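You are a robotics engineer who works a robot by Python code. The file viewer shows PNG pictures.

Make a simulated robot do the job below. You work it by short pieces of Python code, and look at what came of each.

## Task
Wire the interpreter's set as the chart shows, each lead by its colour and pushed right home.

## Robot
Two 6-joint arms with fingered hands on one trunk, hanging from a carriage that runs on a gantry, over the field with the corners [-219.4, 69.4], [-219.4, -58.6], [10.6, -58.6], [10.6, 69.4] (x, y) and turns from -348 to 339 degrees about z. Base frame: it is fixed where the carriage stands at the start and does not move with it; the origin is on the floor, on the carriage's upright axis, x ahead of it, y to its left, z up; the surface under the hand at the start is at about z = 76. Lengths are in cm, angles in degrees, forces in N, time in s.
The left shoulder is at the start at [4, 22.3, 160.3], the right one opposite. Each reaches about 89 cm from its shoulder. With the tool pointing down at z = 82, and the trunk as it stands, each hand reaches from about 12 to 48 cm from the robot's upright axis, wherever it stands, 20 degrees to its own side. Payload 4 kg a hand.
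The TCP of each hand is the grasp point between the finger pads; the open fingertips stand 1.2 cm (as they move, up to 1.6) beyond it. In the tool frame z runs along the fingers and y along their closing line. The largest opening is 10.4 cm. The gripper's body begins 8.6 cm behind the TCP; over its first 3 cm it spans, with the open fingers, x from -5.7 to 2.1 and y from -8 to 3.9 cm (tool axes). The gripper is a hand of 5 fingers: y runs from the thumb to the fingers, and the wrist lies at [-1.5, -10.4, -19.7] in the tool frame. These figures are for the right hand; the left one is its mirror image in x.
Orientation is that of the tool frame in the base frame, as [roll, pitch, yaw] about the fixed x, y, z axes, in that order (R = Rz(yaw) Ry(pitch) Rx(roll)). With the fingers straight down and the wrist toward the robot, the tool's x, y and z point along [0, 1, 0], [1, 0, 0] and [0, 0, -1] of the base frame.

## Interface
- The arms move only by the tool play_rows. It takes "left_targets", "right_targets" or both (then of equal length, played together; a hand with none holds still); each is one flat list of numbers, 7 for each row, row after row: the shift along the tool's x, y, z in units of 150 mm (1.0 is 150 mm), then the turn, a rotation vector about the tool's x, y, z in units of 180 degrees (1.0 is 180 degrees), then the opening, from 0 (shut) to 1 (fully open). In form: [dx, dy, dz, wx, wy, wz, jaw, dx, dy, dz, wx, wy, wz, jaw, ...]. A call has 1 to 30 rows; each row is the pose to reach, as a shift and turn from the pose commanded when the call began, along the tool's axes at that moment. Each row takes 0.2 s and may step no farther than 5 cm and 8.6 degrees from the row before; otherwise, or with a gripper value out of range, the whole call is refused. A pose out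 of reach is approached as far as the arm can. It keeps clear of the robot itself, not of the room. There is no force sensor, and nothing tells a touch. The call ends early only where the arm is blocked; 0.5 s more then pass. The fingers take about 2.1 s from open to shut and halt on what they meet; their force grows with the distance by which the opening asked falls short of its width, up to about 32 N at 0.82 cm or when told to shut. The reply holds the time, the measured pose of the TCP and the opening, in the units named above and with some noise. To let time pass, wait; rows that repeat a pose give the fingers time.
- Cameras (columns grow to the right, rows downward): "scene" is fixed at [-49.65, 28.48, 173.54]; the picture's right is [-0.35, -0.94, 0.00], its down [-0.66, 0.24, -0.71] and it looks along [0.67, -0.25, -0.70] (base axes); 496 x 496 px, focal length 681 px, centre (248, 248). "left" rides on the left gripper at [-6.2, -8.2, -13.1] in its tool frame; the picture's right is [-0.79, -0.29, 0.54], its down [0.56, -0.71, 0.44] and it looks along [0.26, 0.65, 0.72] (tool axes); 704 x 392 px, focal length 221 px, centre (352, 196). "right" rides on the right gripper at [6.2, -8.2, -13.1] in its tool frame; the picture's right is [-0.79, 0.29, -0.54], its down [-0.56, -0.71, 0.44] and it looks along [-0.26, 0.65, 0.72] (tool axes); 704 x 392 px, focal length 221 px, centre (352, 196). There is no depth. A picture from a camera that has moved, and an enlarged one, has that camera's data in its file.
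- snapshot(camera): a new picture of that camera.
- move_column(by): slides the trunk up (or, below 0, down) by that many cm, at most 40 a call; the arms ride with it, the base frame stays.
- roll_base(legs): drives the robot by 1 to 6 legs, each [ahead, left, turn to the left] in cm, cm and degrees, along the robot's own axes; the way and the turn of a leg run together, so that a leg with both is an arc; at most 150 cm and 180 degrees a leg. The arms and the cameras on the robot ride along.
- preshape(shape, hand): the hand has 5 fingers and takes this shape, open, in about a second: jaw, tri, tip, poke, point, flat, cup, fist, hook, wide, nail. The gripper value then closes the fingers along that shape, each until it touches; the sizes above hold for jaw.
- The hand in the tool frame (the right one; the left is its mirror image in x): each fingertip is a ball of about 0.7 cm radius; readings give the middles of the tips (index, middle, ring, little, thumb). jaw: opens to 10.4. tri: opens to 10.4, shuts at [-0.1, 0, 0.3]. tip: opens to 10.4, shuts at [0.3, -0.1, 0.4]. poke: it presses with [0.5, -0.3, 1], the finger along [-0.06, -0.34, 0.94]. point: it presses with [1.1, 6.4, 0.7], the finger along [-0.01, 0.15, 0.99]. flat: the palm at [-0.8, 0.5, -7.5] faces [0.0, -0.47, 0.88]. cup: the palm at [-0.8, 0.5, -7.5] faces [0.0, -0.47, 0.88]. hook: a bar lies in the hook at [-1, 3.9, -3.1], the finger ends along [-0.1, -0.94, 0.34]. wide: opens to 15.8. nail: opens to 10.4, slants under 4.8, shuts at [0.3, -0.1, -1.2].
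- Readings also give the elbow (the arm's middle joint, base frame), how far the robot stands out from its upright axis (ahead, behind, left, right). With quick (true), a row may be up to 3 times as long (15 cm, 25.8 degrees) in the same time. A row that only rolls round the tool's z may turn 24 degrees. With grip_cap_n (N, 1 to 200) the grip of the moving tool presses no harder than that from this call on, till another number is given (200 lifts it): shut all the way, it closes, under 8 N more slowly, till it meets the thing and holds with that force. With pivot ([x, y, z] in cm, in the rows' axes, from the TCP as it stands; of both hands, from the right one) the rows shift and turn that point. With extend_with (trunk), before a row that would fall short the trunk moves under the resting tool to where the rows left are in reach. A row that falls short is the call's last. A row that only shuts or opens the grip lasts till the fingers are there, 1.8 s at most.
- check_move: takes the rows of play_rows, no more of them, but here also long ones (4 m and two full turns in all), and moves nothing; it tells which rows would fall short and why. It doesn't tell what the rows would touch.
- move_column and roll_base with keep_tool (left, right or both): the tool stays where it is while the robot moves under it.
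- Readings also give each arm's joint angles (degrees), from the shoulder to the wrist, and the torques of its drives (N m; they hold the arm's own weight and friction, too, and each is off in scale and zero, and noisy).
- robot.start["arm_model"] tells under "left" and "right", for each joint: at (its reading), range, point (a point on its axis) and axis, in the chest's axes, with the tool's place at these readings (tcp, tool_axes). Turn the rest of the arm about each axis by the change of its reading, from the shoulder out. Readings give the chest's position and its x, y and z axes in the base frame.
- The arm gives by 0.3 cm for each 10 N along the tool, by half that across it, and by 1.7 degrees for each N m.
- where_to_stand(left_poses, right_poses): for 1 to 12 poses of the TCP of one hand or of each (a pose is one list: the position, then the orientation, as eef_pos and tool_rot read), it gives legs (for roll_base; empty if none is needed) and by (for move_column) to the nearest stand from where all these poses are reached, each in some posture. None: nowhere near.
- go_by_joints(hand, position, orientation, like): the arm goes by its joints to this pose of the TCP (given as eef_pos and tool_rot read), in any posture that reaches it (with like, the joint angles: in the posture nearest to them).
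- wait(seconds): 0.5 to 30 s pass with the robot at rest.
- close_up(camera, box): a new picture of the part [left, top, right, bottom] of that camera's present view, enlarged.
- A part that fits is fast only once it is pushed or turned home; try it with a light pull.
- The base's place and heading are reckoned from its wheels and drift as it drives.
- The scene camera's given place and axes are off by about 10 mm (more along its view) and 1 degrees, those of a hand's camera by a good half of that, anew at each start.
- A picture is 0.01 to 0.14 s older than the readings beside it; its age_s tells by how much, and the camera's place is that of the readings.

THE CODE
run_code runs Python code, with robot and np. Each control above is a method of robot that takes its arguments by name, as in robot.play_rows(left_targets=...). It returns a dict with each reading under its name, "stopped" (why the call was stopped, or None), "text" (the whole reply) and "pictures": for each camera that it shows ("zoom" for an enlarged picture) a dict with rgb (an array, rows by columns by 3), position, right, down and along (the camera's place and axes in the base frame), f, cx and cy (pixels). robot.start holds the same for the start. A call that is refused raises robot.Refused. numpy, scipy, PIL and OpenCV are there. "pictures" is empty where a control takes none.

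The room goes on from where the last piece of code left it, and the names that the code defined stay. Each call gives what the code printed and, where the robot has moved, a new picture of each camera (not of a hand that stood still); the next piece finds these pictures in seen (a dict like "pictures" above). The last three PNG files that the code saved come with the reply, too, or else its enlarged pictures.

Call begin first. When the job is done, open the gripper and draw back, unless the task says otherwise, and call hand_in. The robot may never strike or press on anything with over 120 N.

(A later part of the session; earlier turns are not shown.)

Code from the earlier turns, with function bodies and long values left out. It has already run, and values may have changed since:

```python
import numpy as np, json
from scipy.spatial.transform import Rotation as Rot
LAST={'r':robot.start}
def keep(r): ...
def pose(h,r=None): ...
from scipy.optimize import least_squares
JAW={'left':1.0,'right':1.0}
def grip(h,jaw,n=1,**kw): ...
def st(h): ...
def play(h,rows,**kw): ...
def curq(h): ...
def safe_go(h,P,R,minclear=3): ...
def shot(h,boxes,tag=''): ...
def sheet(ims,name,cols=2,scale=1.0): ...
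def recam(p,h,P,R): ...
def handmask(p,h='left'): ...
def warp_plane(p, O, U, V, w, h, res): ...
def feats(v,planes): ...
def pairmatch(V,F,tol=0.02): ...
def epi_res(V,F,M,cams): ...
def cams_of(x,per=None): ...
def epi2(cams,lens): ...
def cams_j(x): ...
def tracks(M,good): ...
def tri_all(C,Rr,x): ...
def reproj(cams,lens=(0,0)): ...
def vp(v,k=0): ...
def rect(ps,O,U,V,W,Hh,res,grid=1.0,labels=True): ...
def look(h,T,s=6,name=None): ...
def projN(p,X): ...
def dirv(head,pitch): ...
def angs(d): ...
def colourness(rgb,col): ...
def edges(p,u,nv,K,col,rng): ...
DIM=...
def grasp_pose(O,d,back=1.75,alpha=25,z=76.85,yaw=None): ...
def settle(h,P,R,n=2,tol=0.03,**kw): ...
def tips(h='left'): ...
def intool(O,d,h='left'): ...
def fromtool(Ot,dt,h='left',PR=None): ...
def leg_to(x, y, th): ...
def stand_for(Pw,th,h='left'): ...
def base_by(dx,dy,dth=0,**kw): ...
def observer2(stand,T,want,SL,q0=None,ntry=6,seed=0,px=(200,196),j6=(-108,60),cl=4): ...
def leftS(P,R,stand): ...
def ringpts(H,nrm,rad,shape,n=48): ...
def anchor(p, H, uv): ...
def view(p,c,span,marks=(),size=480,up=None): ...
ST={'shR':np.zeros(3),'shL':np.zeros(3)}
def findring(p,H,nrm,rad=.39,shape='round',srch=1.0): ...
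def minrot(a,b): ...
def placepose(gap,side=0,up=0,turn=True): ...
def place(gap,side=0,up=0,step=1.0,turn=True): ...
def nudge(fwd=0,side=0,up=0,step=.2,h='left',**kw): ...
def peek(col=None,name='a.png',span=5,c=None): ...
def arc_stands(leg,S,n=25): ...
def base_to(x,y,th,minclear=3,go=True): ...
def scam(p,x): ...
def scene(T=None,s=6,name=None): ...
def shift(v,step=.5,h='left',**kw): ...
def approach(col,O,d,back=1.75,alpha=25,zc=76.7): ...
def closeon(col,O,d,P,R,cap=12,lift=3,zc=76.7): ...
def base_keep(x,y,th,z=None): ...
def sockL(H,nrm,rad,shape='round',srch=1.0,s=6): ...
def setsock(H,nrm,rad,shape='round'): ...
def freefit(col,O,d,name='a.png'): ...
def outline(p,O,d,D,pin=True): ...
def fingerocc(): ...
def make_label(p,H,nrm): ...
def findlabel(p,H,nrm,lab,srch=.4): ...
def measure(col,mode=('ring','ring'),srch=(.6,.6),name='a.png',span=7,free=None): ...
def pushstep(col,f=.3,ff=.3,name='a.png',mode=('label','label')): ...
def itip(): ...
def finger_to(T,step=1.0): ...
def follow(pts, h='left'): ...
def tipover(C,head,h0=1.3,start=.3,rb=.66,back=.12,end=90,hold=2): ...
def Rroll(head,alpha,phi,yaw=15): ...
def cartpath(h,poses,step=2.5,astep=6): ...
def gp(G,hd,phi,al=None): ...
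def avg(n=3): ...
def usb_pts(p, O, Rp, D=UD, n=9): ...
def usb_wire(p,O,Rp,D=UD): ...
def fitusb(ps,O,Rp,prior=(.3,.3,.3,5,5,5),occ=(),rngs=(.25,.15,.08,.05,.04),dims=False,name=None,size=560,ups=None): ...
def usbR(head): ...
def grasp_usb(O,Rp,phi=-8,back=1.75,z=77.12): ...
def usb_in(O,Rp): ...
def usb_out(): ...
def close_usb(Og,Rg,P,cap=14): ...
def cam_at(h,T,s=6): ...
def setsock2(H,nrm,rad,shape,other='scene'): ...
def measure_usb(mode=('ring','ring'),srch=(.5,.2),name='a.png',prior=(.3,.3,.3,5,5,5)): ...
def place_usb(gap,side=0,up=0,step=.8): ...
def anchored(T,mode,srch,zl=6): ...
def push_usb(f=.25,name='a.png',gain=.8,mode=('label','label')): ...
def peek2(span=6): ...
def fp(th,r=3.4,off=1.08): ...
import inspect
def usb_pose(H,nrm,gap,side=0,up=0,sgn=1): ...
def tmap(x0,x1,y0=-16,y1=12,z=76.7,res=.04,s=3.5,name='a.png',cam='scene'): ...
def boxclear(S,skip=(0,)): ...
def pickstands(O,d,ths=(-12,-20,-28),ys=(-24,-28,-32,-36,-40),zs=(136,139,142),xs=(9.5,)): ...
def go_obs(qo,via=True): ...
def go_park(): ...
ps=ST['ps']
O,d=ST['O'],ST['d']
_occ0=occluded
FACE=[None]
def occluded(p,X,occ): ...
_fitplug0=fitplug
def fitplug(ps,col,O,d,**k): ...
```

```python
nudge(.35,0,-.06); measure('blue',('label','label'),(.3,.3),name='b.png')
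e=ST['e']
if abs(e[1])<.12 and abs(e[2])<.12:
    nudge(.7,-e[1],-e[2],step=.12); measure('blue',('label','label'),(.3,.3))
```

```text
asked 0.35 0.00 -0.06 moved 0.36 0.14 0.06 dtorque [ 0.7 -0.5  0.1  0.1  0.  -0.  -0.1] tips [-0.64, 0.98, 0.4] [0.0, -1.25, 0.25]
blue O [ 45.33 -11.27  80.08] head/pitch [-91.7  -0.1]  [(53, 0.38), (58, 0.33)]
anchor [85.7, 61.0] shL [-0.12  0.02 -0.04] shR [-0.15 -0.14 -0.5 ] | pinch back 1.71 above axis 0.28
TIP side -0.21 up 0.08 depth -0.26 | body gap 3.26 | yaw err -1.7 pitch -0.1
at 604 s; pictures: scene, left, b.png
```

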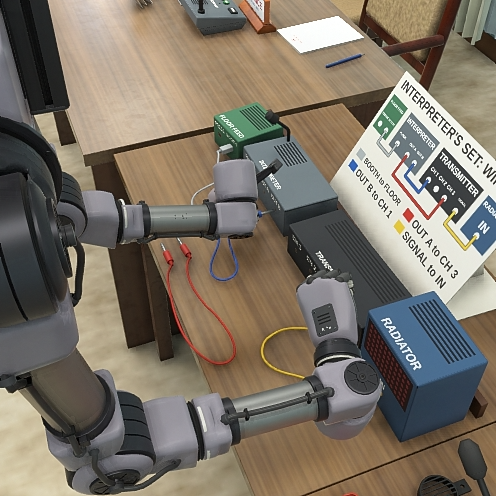

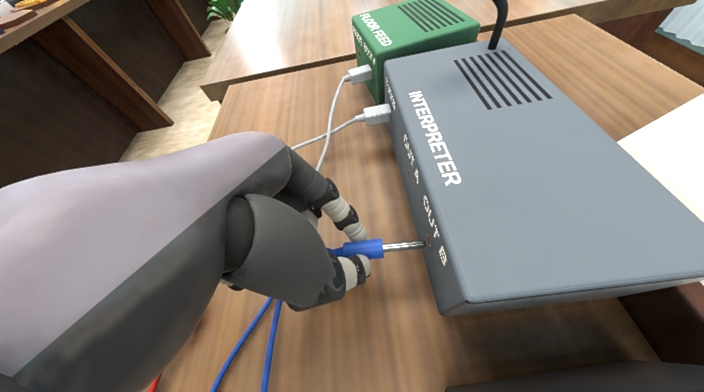

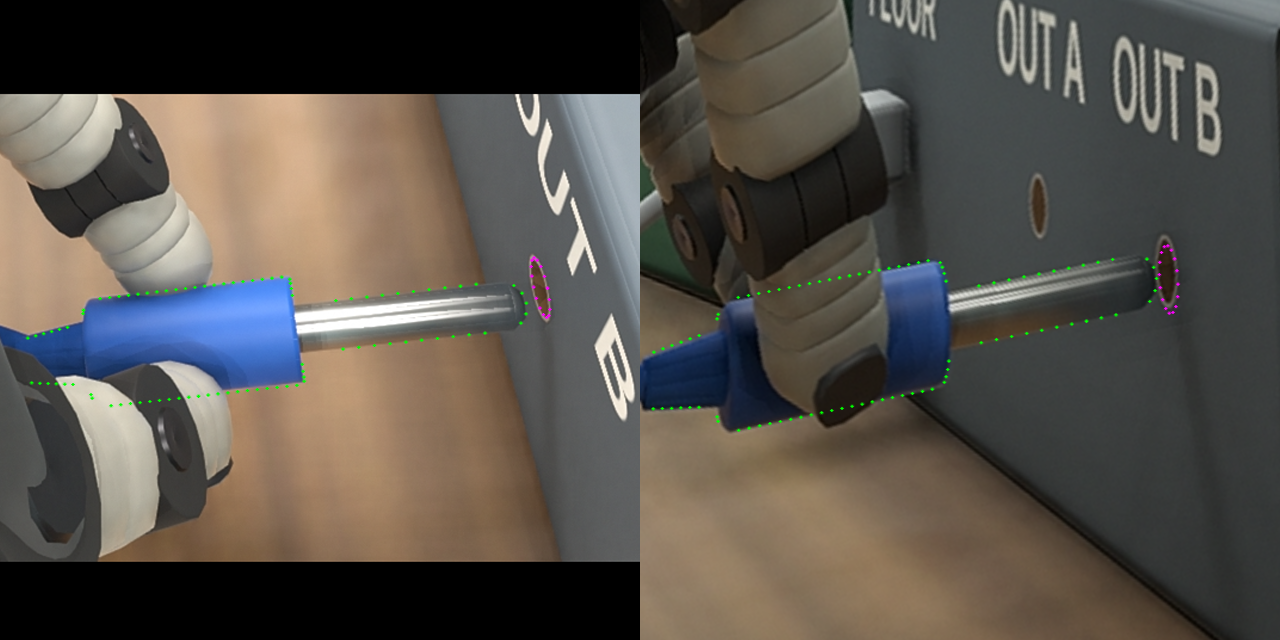

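```python
src=inspect.getsource(measure).replace("ST['lab'],","ST['labs'][i],"); exec(src)
def setlabs():
    H,nrm=ST['H'],ST['n'];L=[]
    for h in ('left','right'):
        p,key=cam_at(h,H+[0,0,1],5 if h=='left' else 6); uv,s=findring(p,H,nrm,ST['rad'],'round',.3); p,sh=anchor(p,H,uv); ST[key]=ST[key]+sh; print(h,round(float(s),1),sh); L.append(make_label(p,H,nrm))
    return L
L=setlabs(); ST['labs']=[ST['lab'],L[1]]
measure('blue',('ring','ring'),(.2,.2),name='b.png'); measure('blue',('label','label'),(.3,.3))
```

```text
left 8.0 [ 0.   -0.02  0.  ]
right 5.8 [-0.03 -0.02 -0.09]
blue O [ 45.36 -11.28  79.97] head/pitch [-92.2   0.1]  [(53, 0.42), (47, 0.59)]
anchor [7.7, 4.9] shL [-0.13  0.01 -0.04] shR [-0.17 -0.16 -0.59] | pinch back 1.71 above axis 0.39
TIP side -0.21 up -0.02 depth -0.25 | body gap 3.25 | yaw err -2.2 pitch 0.1
blue O [ 45.39 -11.26  79.98] head/pitch [-92.1  -0.1]  [(53, 0.38), (55, 0.61)]
anchor [87.2, 72.5] shL [-0.1   0.02 -0.03] shR [-0.17 -0.16 -0.59] | pinch back 1.71 above axis 0.39
TIP side -0.18 up -0.02 depth -0.27 | body gap 3.27 | yaw err -2.1 pitch -0.1
at 605 s; pictures: scene, b.png, a.png
```

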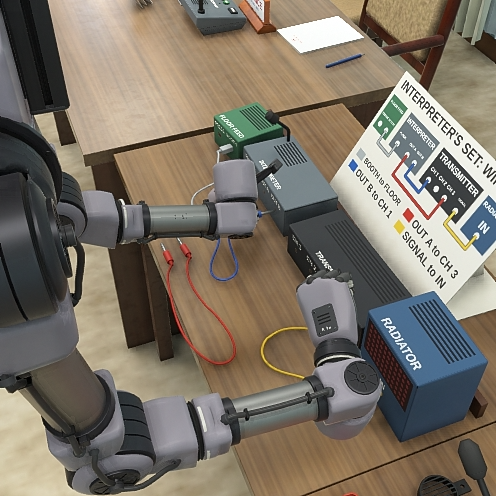

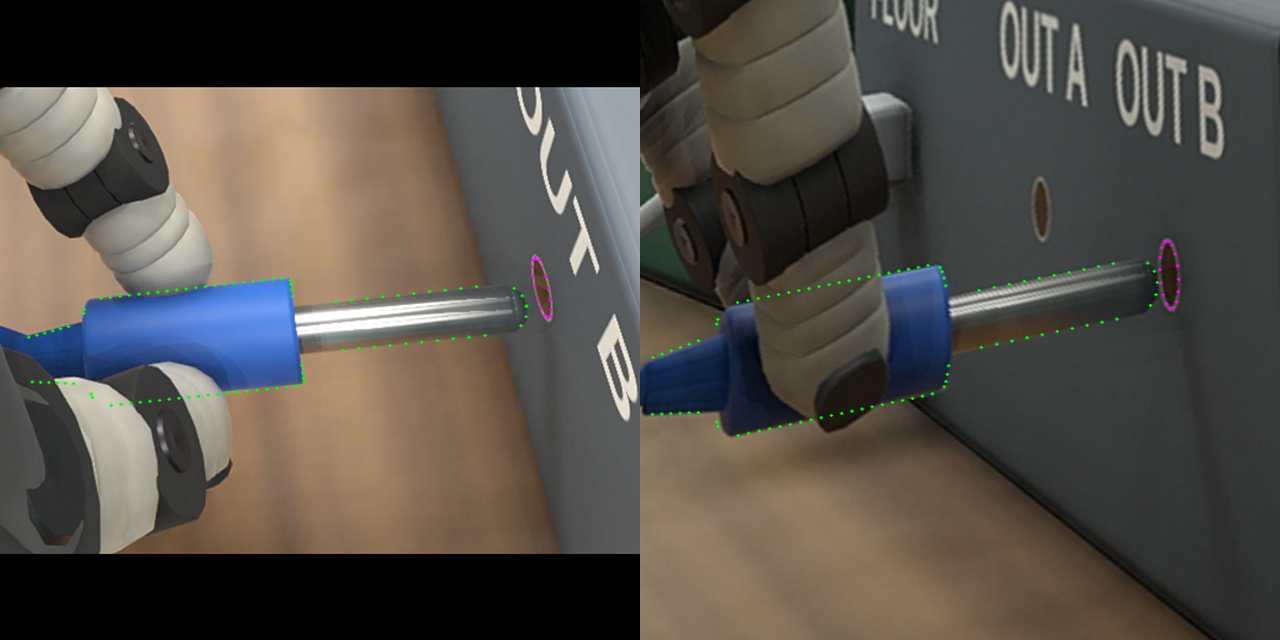

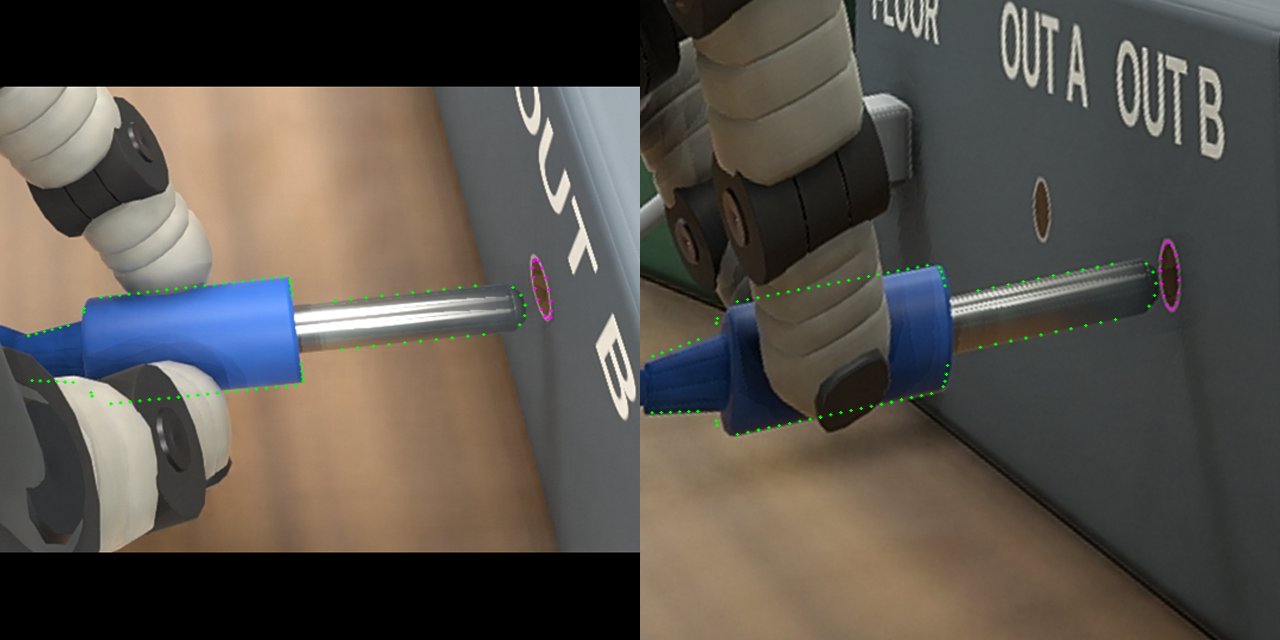

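```python
def align(depth,gain=1.0,turn=True):
    # relative move: plug square to the face, tip on the axis at the given depth
    P,R=pose('left');H,nrm=ST['H'],ST['n'];U=np.array([-nrm[1],nrm[0],0]);e=ST['e']
    tip=H+e[0]*nrm+e[1]*U+[0,0,e[2]]-ST['shL']
    w=Rot.from_matrix(minrot(ST['d'],nrm)).as_rotvec()*(gain if turn else 0);Rw=Rot.from_rotvec(w).as_matrix()
    Pn=tip+Rw@(P-tip)+(depth-e[0])*nrm-e[1]*U-[0,0,e[2]]
    n_=max(2,int(np.ceil(np.linalg.norm(Pn-P)/.15)),int(np.ceil(np.degrees(np.linalg.norm(w))/1.0)));n_=min(n_,30)
    v=np.r_[R.T@(Pn-P)/15,R.T@w/np.pi]
    return play('left',[list(v*k/n_)+[JAW['left']] for k in range(1,n_+1)])
LL=('label','label')
align(-.2); measure('blue',LL,(.3,.3))
```

```text
blue O [ 45.54 -11.38  79.96] head/pitch [-88.1   0.3]  [(55, 0.33), (53, 0.6)]
anchor [87.6, 66.5] shL [-0.09  0.02 -0.03] shR [-0.17 -0.16 -0.59] | pinch back 1.76 above axis 0.43
TIP side 0.19 up -0.03 depth -0.15 | body gap 3.15 | yaw err 1.9 pitch 0.3
at 607 s; pictures: scene, a.png
```

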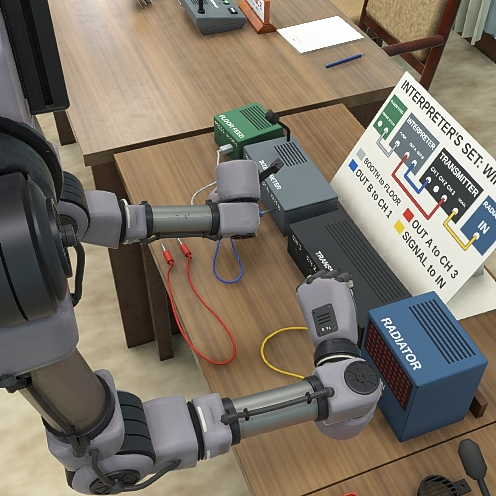

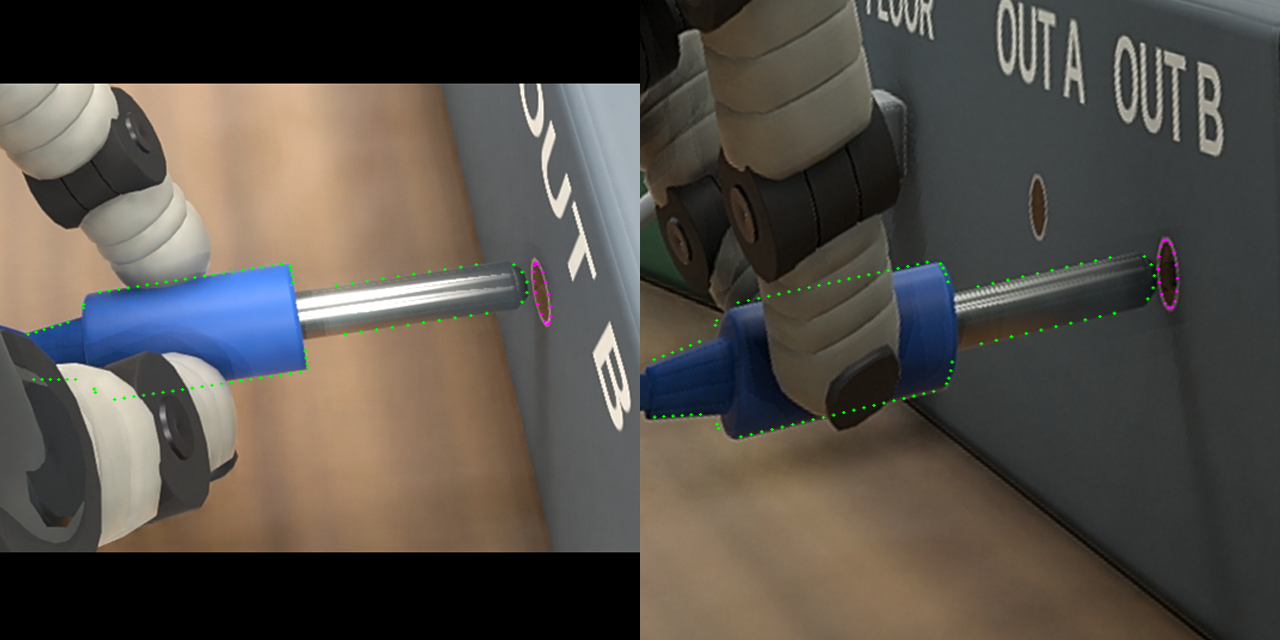

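```python
for i in range(4): measure('blue',LL,(.3,.3)); print(LAST['r']['left_fingertips'][0],LAST['r']['left_fingertips'][4])
```

```text
blue O [ 45.54 -11.38  79.96] head/pitch [-88.1   0.4]  [(54, 0.32), (52, 0.57)]
anchor [82.4, 64.3] shL [-0.09  0.02 -0.03] shR [-0.17 -0.16 -0.59] | pinch back 1.76 above axis 0.43
TIP side 0.18 up -0.02 depth -0.15 | body gap 3.14 | yaw err 1.9 pitch 0.4
[-0.64, 0.98, 0.4] [-0.07, -1.36, 0.22]
blue O [ 45.5  -11.39  80.06] head/pitch [-88.6   2.1]  [(53, 0.4), (35, 1.02)]
anchor [86.3, 70.6] shL [-0.1   0.02 -0.03] shR [-0.17 -0.16 -0.59] | pinch back 1.75 above axis 0.38
TIP side 0.12 up 0.17 depth -0.15 | body gap 3.14 | yaw err 1.4 pitch 2.1
[-0.64, 0.98, 0.4] [-0.07, -1.36, 0.22]
blue O [ 45.54 -11.38  79.96] head/pitch [-88.1   0.3]  [(55, 0.34), (53, 0.49)]
anchor [85.3, 68.5] shL [-0.09  0.02 -0.03] shR [-0.17 -0.16 -0.59] | pinch back 1.76 above axis 0.43
TIP side 0.19 up -0.03 depth -0.15 | body gap 3.15 | yaw err 1.9 pitch 0.3
[-0.64, 0.98, 0.4] [-0.07, -1.36, 0.22]
blue O [ 45.5  -11.38  80.06] head/pitch [-88.6   2. ]  [(54, 0.39), (36, 1.33)]
anchor [80.0, 69.9] shL [-0.1   0.02 -0.03] shR [-0.17 -0.16 -0.59] | pinch back 1.75 above axis 0.38
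TIP side 0.12 up 0.17 depth -0.15 | body gap 3.14 | yaw err 1.4 pitch 2.0
[-0.64, 0.98, 0.4] [-0.07, -1.36, 0.22]
at 609 s; pictures: scene, a.png
```

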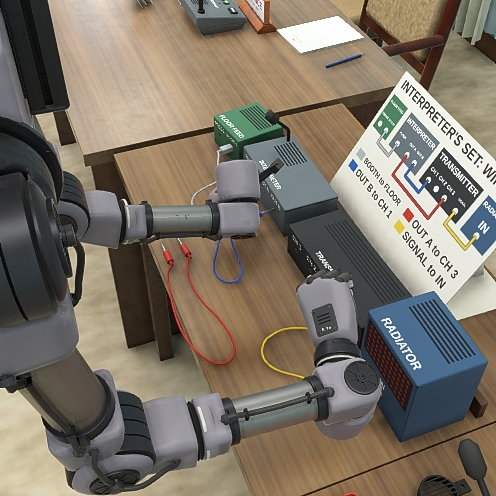

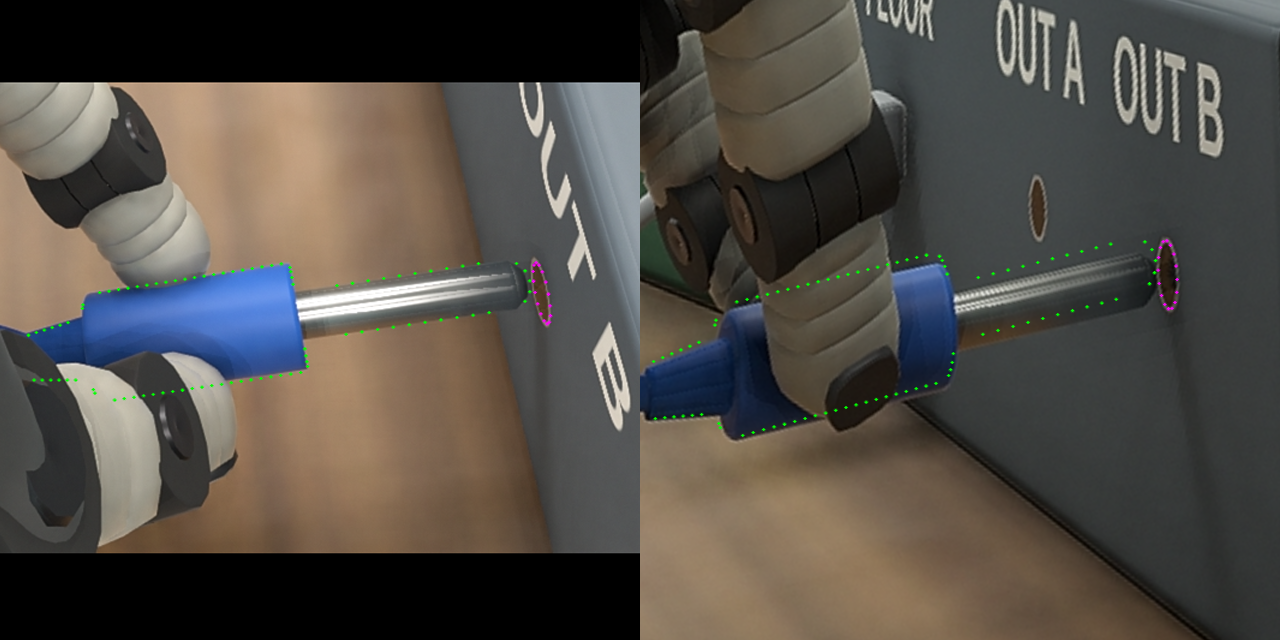

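```python
def fitscore(ps,col,O,d,occ):
    n=0
    for p in ps:
        u,nv,K,X=outline(p,O,d,DIM[col]);sc=np.median(np.linalg.norm(nv,axis=1))/.02
        e,nn,wt=edges(p,u,nv,K,col,max(2.5,.06*sc));wt=wt*~occluded(p,X,occ)
        r=np.abs(((u-e)*nn).sum(1))/sc; n+=(np.exp(-.5*(r/.025)**2)*(wt>0)).sum()
    return n
def fitplug(ps,col,O,d,**k):
    if len(ps)<2 or col=='yellow': return _fitplug0(ps,col,O,d,**k)
    k1=dict(k);k1['quiet']=True;k1['name']=None
    O1,d1,_,_=_fitplug0(ps,col,O,d,**k1)
    FACE[0]=(ST['H'],ST['n']);k2=dict(k1);k2['rngs']=(.12,.08,.05);k2['kinds']=(0,1,2,3,4);best=None
    try:
        a1=angs(d1)
        for Os,ds in ((O1,d1),(O,d),(O1-[0,0,.08],dirv(a1[0],a1[1]-2)),(O1+[0,0,.08],dirv(a1[0],a1[1]+2))):
            o=_fitplug0(ps,col,Os,ds,**k2);s=fitscore(ps,col,o[0],o[1],k.get('occ',()))
            if best is None or s>best[0]: best=(s,o)
        k2=dict(k);k2['rngs']=(.05,);k2['kinds']=(0,1,2,3,4)
        return _fitplug0(ps,col,best[1][0],best[1][1],**k2)
    finally: FACE[0]=None
measure('blue',LL,(.3,.3),name='b.png'); align(-.12,gain=.3); measure('blue',LL,(.3,.3))
```

```text
blue O [ 45.54 -11.38  79.96] head/pitch [-88.1   0.4]  [(54, 0.29), (53, 0.66)]
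anchor [90.3, 62.4] shL [-0.1   0.02 -0.03] shR [-0.17 -0.16 -0.59] | pinch back 1.75 above axis 0.43
TIP side 0.19 up -0.02 depth -0.15 | body gap 3.15 | yaw err 1.9 pitch 0.4
blue O [ 45.3  -11.41  79.92] head/pitch [-91.4   0.2]  [(50, 0.45), (55, 0.75)]
anchor [71.8, 70.0] shL [-0.1  -0.13  0.  ] shR [-0.14 -0.11 -0.53] | pinch back 1.73 above axis 0.36
TIP side -0.23 up -0.07 depth -0.12 | body gap 3.12 | yaw err -1.4 pitch 0.2
at 610 s; pictures: scene, b.png, a.png
```

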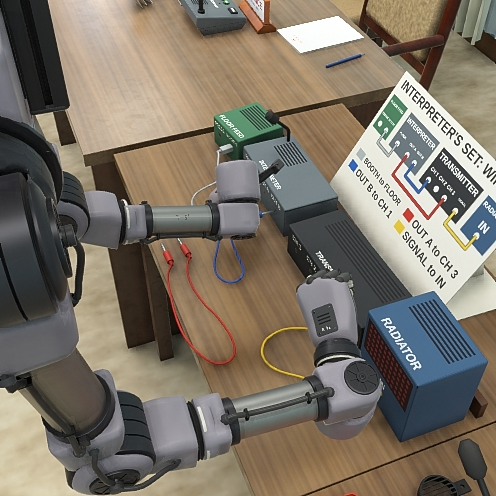

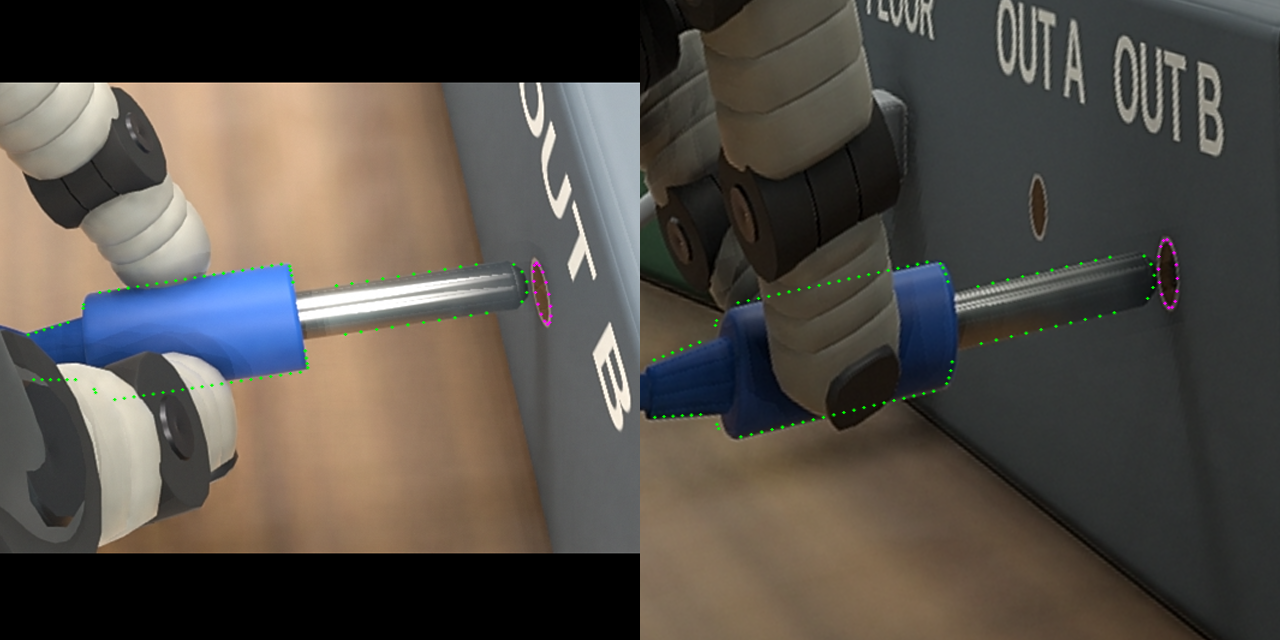

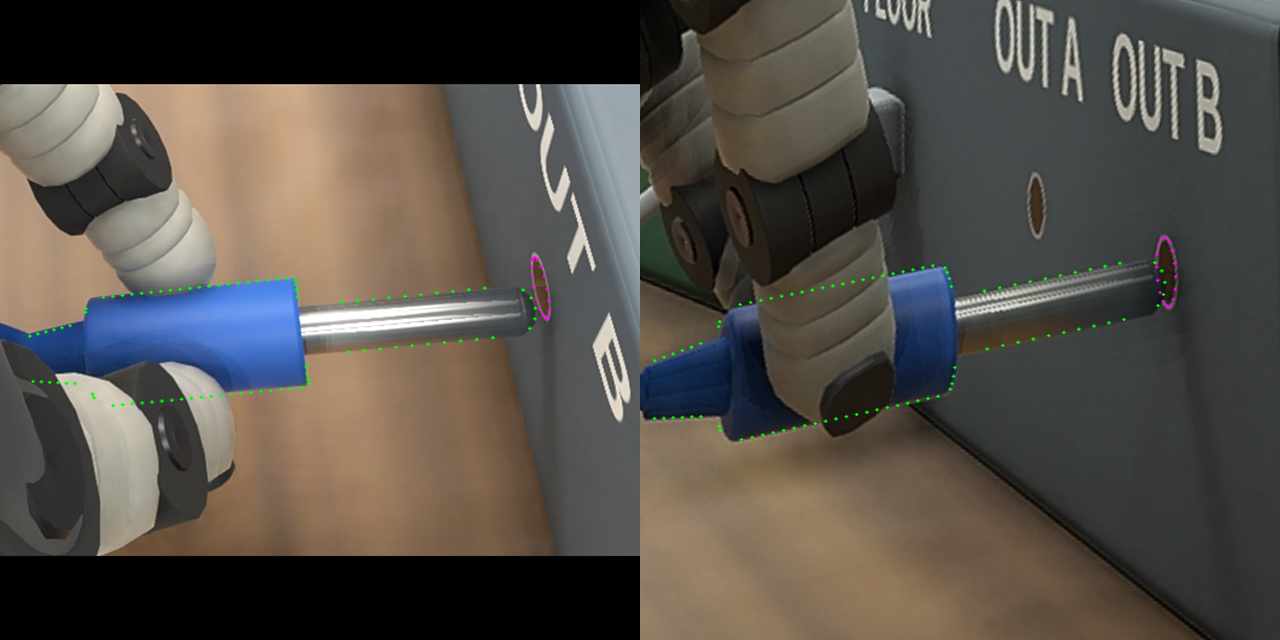

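```python
t0=avg(1)[0]
P_,R_=pose('left');U=np.array([-ST['n'][1],ST['n'][0],0])
r=follow([.12*U+[0,0,.05]]*2+[.12*U+[0,0,.05]+ST['n']*k for k in (.1,.2,.3,.4,.5,.6)])
measure('blue',LL,(.3,.3)); print(avg(1)[0]-t0)
```

```text
blue O [ 45.51 -11.98  80.01] head/pitch [-89.8   0.3]  [(42, 0.49), (50, 1.14)]
anchor [63.0, 65.5] shL [0.06 0.11 0.01] shR [-0.19 -0.24 -0.54] | pinch back 1.78 above axis 0.29
TIP side 0.06 up 0.03 depth 0.45 | body gap 2.55 | yaw err 0.2 pitch 0.3
[ 0.6  0.   0.1 -0.2  0.  -0.   0.1]
at 614 s; pictures: scene, left, a.png
```

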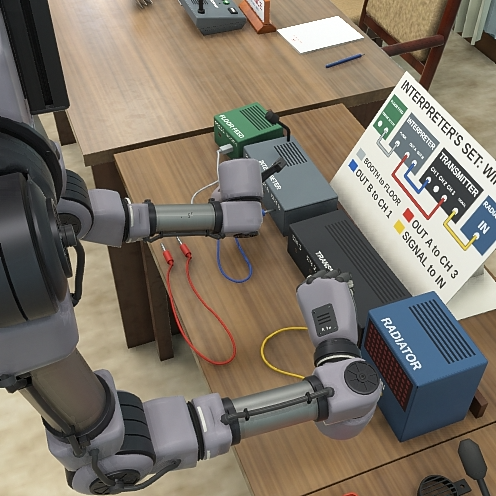

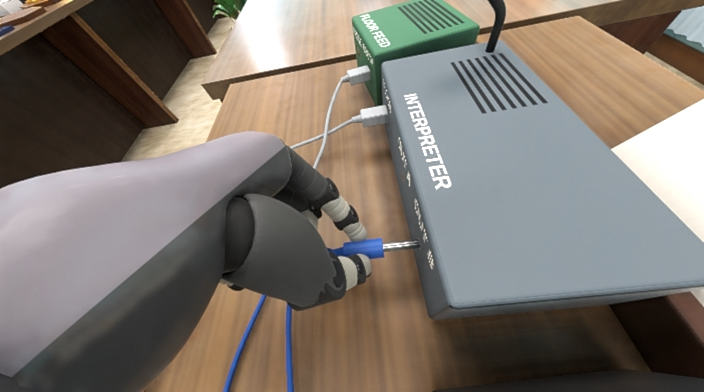

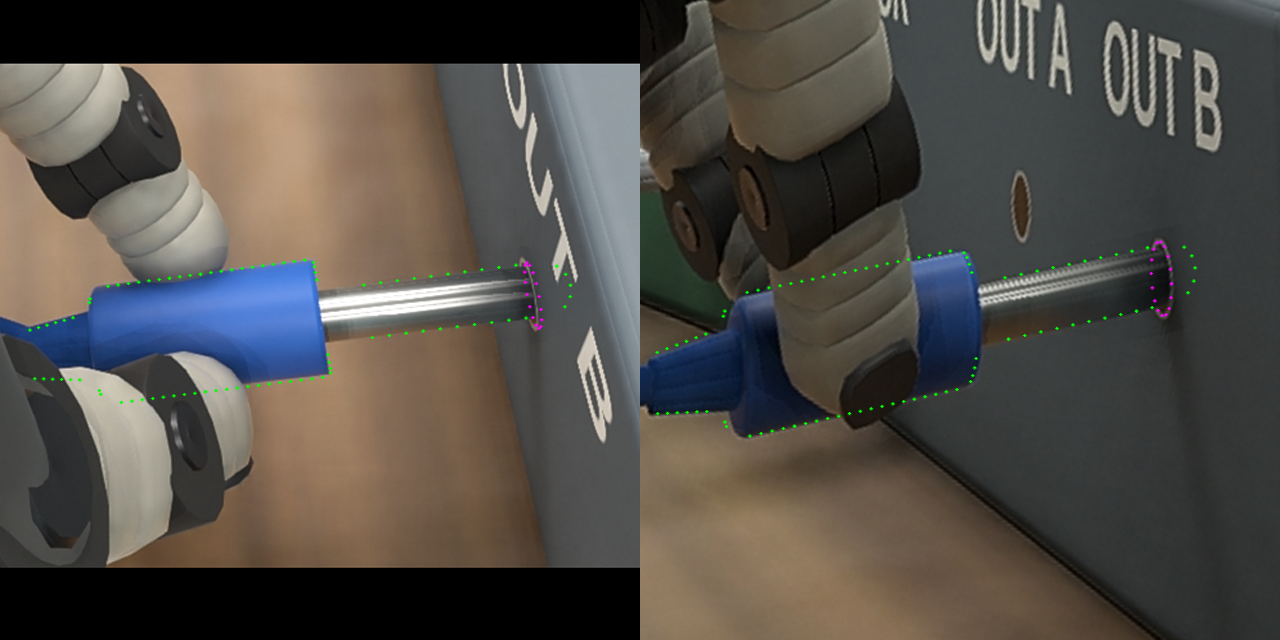

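```python
def feed(col,t0,stop=.9,f=.5,n=6):
    for i in range(n):
        g0=3.0-ST['e'][0]
        if g0<stop+.1: break
        ff=min(f,g0-stop)
        pushstep(col,ff,0.0); t=avg(1)[0]-t0; print('load',t)
        if t[0]>2.2 or (g0-(3.0-ST['e'][0]))<.5*ff: break
feed('blue',t0)
```

```text
asked 0.50 0.01 0.02 moved 0.43 -0.02 0.06 dtorque [ 0.1 -0.5  0.1 -0.4  0.  -0.  -0. ] tips [-0.64, 0.98, 0.4] [0.03, -1.18, 0.31]
blue O [ 45.44 -12.47  80.05] head/pitch [-89.6  -0.6]  [(41, 0.32), (43, 0.38)]
anchor [67.9, 61.1] shL [0.01 0.03 0.  ] shR [-0.17 -0.18 -0.54] | pinch back 1.78 above axis 0.27
TIP side 0.01 up 0.02 depth 0.95 | body gap 2.05 | yaw err 0.4 pitch -0.6
load [ 0.4 -0.1  0.  -0.6  0.   0.1  0.1]
asked 0.50 0.02 -0.03 moved 0.23 0.11 -0.15 dtorque [2.8 0.6 0.1 1.2 0.1 0.8 0. ] tips [-0.65, 0.98, 0.52] [0.03, -1.18, 0.31]
blue O [ 45.52 -12.72  79.91] head/pitch [-90.3   1.6]  [(40, 0.52), (42, 0.38)]
anchor [57.8, 62.3] shL [-0.03 -0.06  0.  ] shR [-0.13 -0.12 -0.48] | pinch back 1.75 above axis 0.35
TIP side 0.05 up -0.01 depth 1.19 | body gap 1.81 | yaw err -0.3 pitch 1.6
load [ 2.7 -0.5  0.2  0.1  0.1  0.8  0. ]
at 618 s; pictures: scene, left, a.png
```

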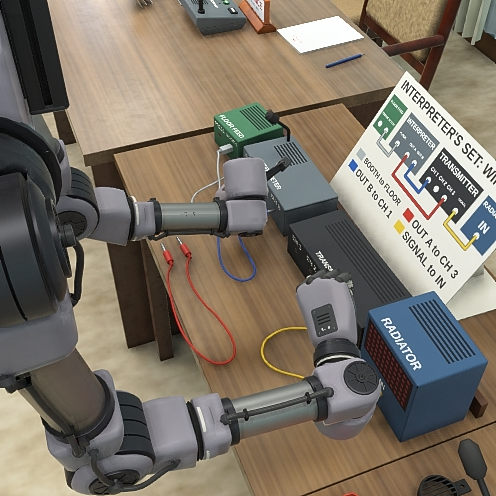

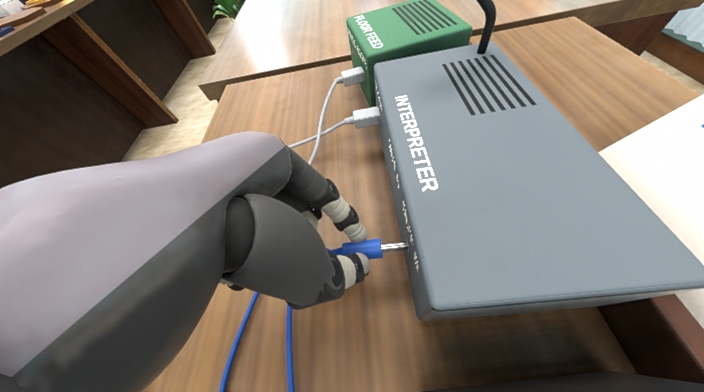

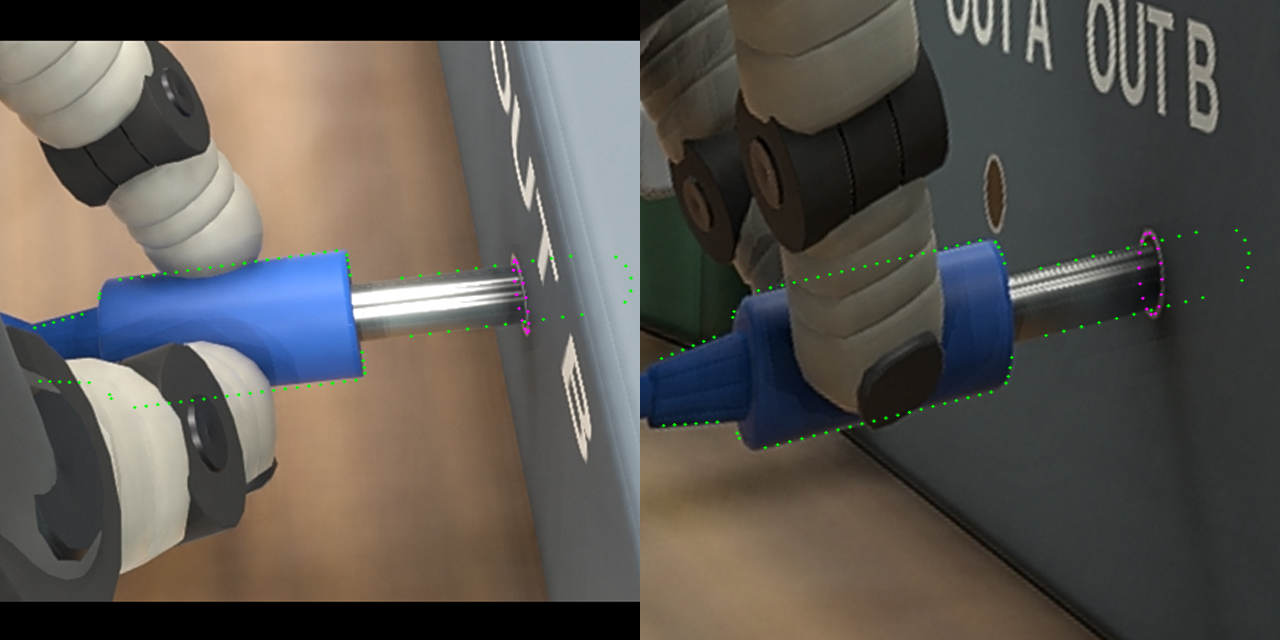

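```python
for i in range(2):
    pushstep('blue',.3,.1); print('load',avg(1)[0]-t0)
```

```text
asked 0.30 -0.01 0.11 moved 0.43 0.06 0.17 dtorque [ 0.1  0.4 -0.1  0.3 -0.  -0.2  0.1] tips [-0.57, 1.03, 0.42] [0.11, -1.08, 0.15]
blue O [ 45.47 -13.08  80.08] head/pitch [-90.7   1.1]  [(30, 0.27), (42, 0.82)]
anchor [49.5, 54.1] shL [-0.08  0.03 -0.03] shR [-0.14 -0.13 -0.48] | pinch back 1.69 above axis 0.36
TIP side -0.02 up 0.13 depth 1.55 | body gap 1.45 | yaw err -0.7 pitch 1.1
load [ 2.4  0.3  0.   0.2 -0.1  0.5  0.1]
asked 0.30 -0.02 0.08 moved 0.15 -0.13 0.11 dtorque [ 0.4 -0.6  0.3  0.1 -0.   0.1 -0. ] tips [-0.59, 0.96, 0.45] [-0.04, -1.08, 0.2]
blue O [ 45.5  -13.26  80.09] head/pitch [-90.6   0.8]  [(33, 0.41), (38, 0.7)]
anchor [50.9, 61.1] shL [ 0.03 -0.02  0.02] shR [-0.14 -0.12 -0.5 ] | pinch back 1.69 above axis 0.48
TIP side 0.01 up 0.14 depth 1.73 | body gap 1.26 | yaw err -0.6 pitch 0.8
load [ 2.9  0.4  0.3  0.4 -0.1  0.6  0.1]
at 621 s; pictures: scene, left, a.png
```

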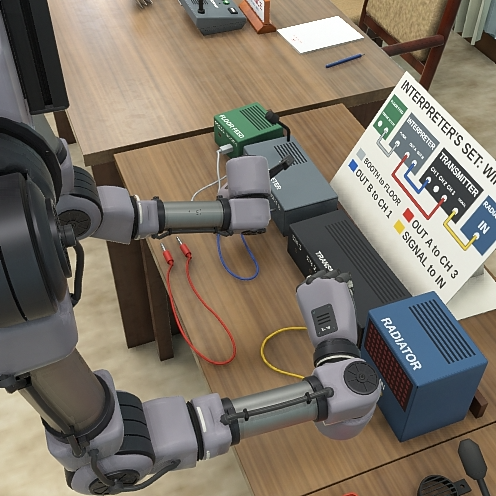

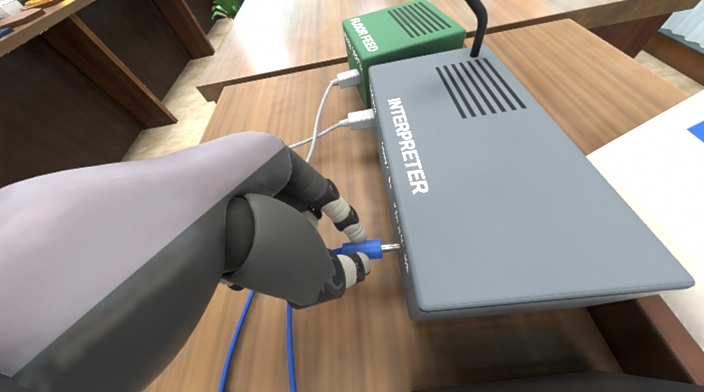

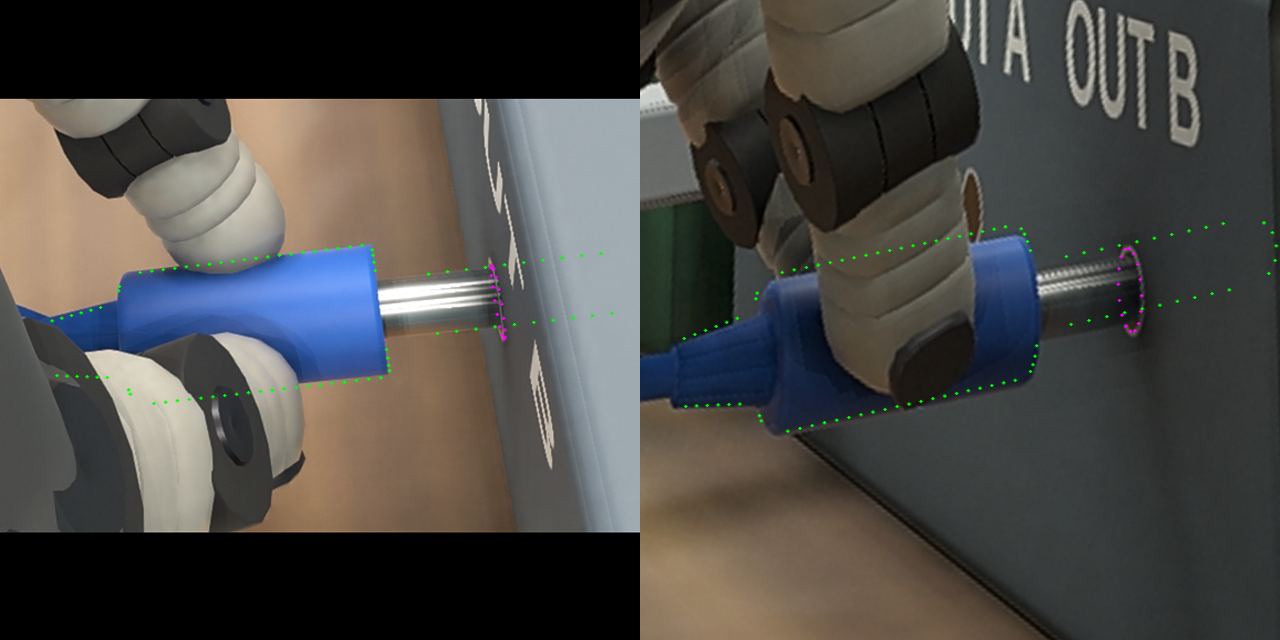

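```python
def fit_in(ps,col,gap,occ):
    H,nrm=ST['H'],ST['n'];h0=angs(nrm)[0];D=DIM[col];FACE[0]=(H,nrm)
    def un(x): d=dirv(h0+x[1],x[2]);C=H+nrm*.4*max(0,3-x[0])+np.array([-nrm[1],nrm[0],0])*x[3]+[0,0,x[4]];return C-d*(x[0]+.4*max(0,3-x[0])),d
    x=np.array([gap,0,0,0,0.])
    try:
        for rg in (.35,.2,.1,.06):
            ms=[]
            for p in ps:
                u,nv,K,X=outline(p,*un(x),D);sc=np.median(np.linalg.norm(nv,axis=1))/.02
                e,nn,wt=edges(p,u,nv,K,col,max(2.5,rg*sc));wt=wt*~occluded(p,X,occ)*((K<3)|(rg<.15));ms.append((e,nn,wt/sc))
            def f(y): return np.concatenate([((outline(p,*un(y),D)[0]-e)*nn).sum(1)*w for p,(e,nn,w) in zip(ps,ms)])
            def g(y):
                r=f(y);s=max(.02,rg*.2);return np.r_[np.sign(r)*np.sqrt(np.log1p((r/s)**2)),y[1:3]/3,y[3:]/.015]
            x=least_squares(g,x,x_scale=[.1,1,1,.02,.02]).x
    finally: FACE[0]=None
    return un(x)+(x,)
def measure_in(col,gap=None,name='a.png',left_anchor=True):
    keep(robot.wait(seconds=.5));H,nrm=ST['H'],ST['n'];U=np.array([-nrm[1],nrm[0],0])
    if gap is None: gap=max(0,(H-fromtool(ST['Ot'],ST['dt'])[0]-ST['shL'])@nrm)
    ps=[];sc=[]
    for i,h in enumerate(('left','right')):
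        p,key=cam_at(h,H-(gap+2.6)/2*nrm+[0,0,.3],5.5 if i==0 else 6)
        if i or (left_anchor and gap>1.0):
            uv,s=findlabel(p,H,nrm,ST['labs'][i],.3);sc.append(round(float(s),1))
            if s>20: p,sh=anchor(p,H,uv);ST[key]=ST[key]+sh
        ps.append(p)
    occ=[s+np.r_[ST['shL'],0] for s in fingerocc()]
    O,d,x=fit_in(ps[1:],col,gap,occ)
    # carry the left picture onto the plug as the side view found it
    O2,d2,_,_=_fitplug0(ps[:1],col,O,d,z=O[2],pitch=angs(d)[1],occ=occ,quiet=True,rngs=(.3,.15,.08,.05))
    yaw=(angs(d2)[0]-angs(nrm)[0]+180)%360-180;lev=x[0]+.4*(3-x[0]);O=O+U*(-np.radians(yaw)*lev-(O-H)@U);d=d2
    sh=O-O2;ps[0]['position']=ps[0]['position']+sh;ST['shL']=ST['shL']+sh
    ST['O'],ST['d'],ST['ps']=O,d,ps;ST['Ot'],ST['dt']=intool(O-ST['shL'],d);ST['e']=np.array([3-x[0],0,0])
    t=tips();w=(t[0]+t[1])/2+ST['shL']-O
    print('IN gap %.2f yaw %.1f pitch %.1f | pinch back %.2f side %.2f above axis %.2f'%(x[0],yaw,x[2],-w@d,(w-(w@d)*d)@U,(w-(w@d)*d)[2]),'anchor',sc,'shL',ST['shL'])
    sheet([view(p,H-(x[0]+2.6)/2*nrm,6.5,[(outline(p,O,d,DIM[col])[0],(0,255,0))],size=560,up=[0,0,1] if i else None) for i,p in enumerate(ps)],name)
nudge(-.3,0,-.15); print('load',avg(1)[0]-t0); measure_in('blue',1.26,'b.png')
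grip('left',.22,2); measure_in('blue',1.26)
```

```text
asked -0.30 0.00 -0.15 moved 0.00 0.05 -0.10 dtorque [-2.1  0.6 -0.  -0.9  0.1 -0.6 -0.1] tips [-0.56, 0.96, 0.42] [-0.04, -1.08, 0.2]
load [ 1.2 -0.2  0.5 -0.3  0.1 -0.   0.1]
IN gap 1.21 yaw 0.3 pitch 1.1 | pinch back 1.77 side 0.03 above axis 0.47 anchor [57.0, 54.4] shL [-0.07 -0.01 -0.01]
IN gap 1.25 yaw -0.2 pitch 0.7 | pinch back 1.66 side 0.05 above axis 0.49 anchor [63.0, 59.0] shL [-0.04  0.03 -0.  ]
at 625 s; pictures: scene, left, b.png, a.png
```

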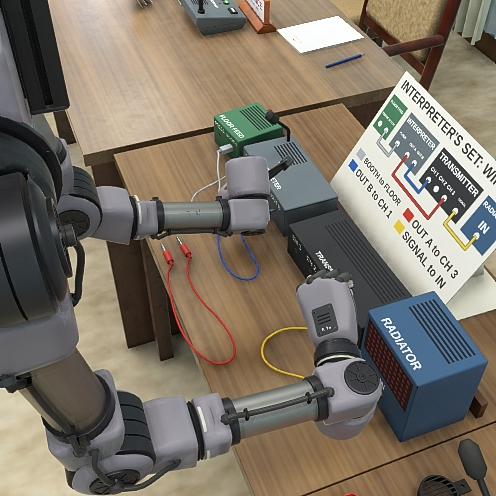

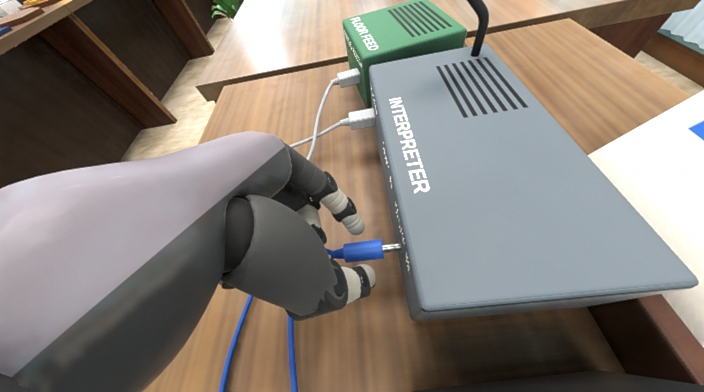

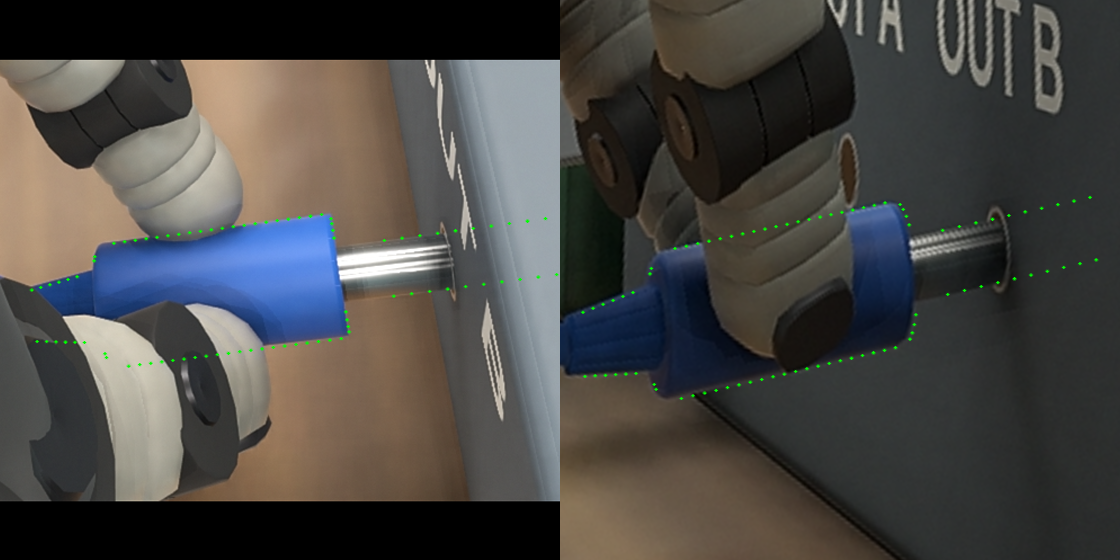

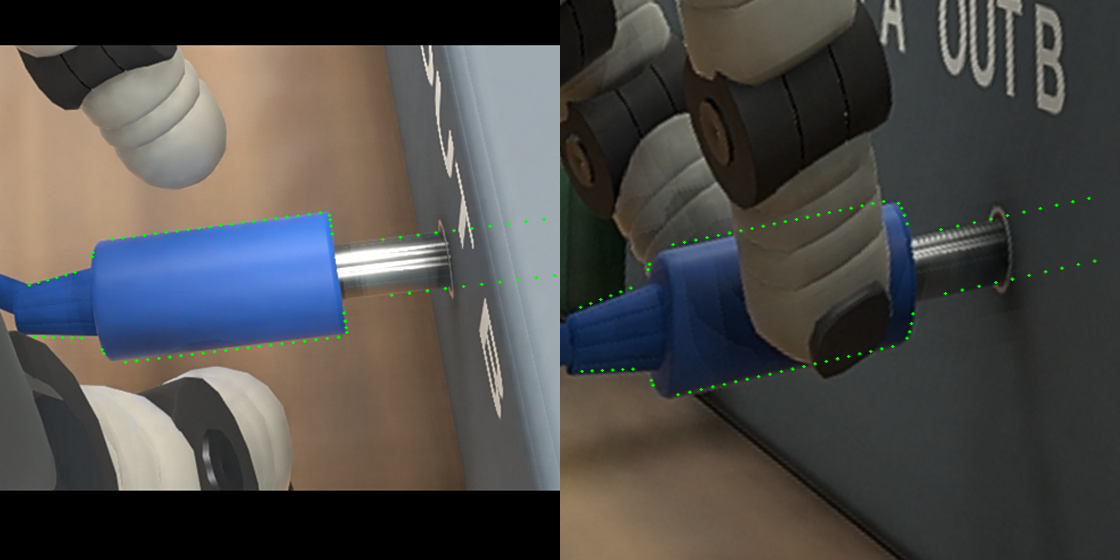

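```python
nudge(-.15,-.03,-.6); measure_in('blue',1.25,'b.png'); t0=avg(2)[0]; print(t0)
grip('left',0,2,grip_cap_n=12); grip('left',0,1,grip_cap_n=18); st('left'); measure_in('blue',1.25); print('load',avg(1)[0]-t0)
```

```text
asked -0.15 -0.03 -0.60 moved -0.21 -0.09 -0.64 dtorque [ 0.5 -0.2  0.5 -0.3 -0.1  0.   0. ] tips [-0.76, 1.82, 0.5] [-0.02, -2.04, 0.22]
IN gap 1.23 yaw -0.0 pitch 0.9 | pinch back 1.81 side -0.06 above axis -0.10 anchor [63.9, 60.6] shL [-0.07 -0.05  0.02]
[ 9.6  1.3 -0.   6.9 -1.4 -0.   0.1]
left [45.46, -10.94, 79.96] [-173.2, 23.4, 107.1] gap 0.8 q [4.3, 0.5, 0.0, 70.4, -38.6, -69.2, 128.9] tips [-0.68, 0.92, 0.39] [0.06, -1.13, 0.21]
IN gap 1.26 yaw 0.4 pitch -1.9 | pinch back 1.86 side -0.02 above axis -0.28 anchor [64.9, 54.1] shL [-0.05 -0.03  0.03]
load [-0.9 -0.9 -0.2 -0.4  0.  -0.4 -0.2]
at 631 s; pictures: scene, left, b.png, a.png
```

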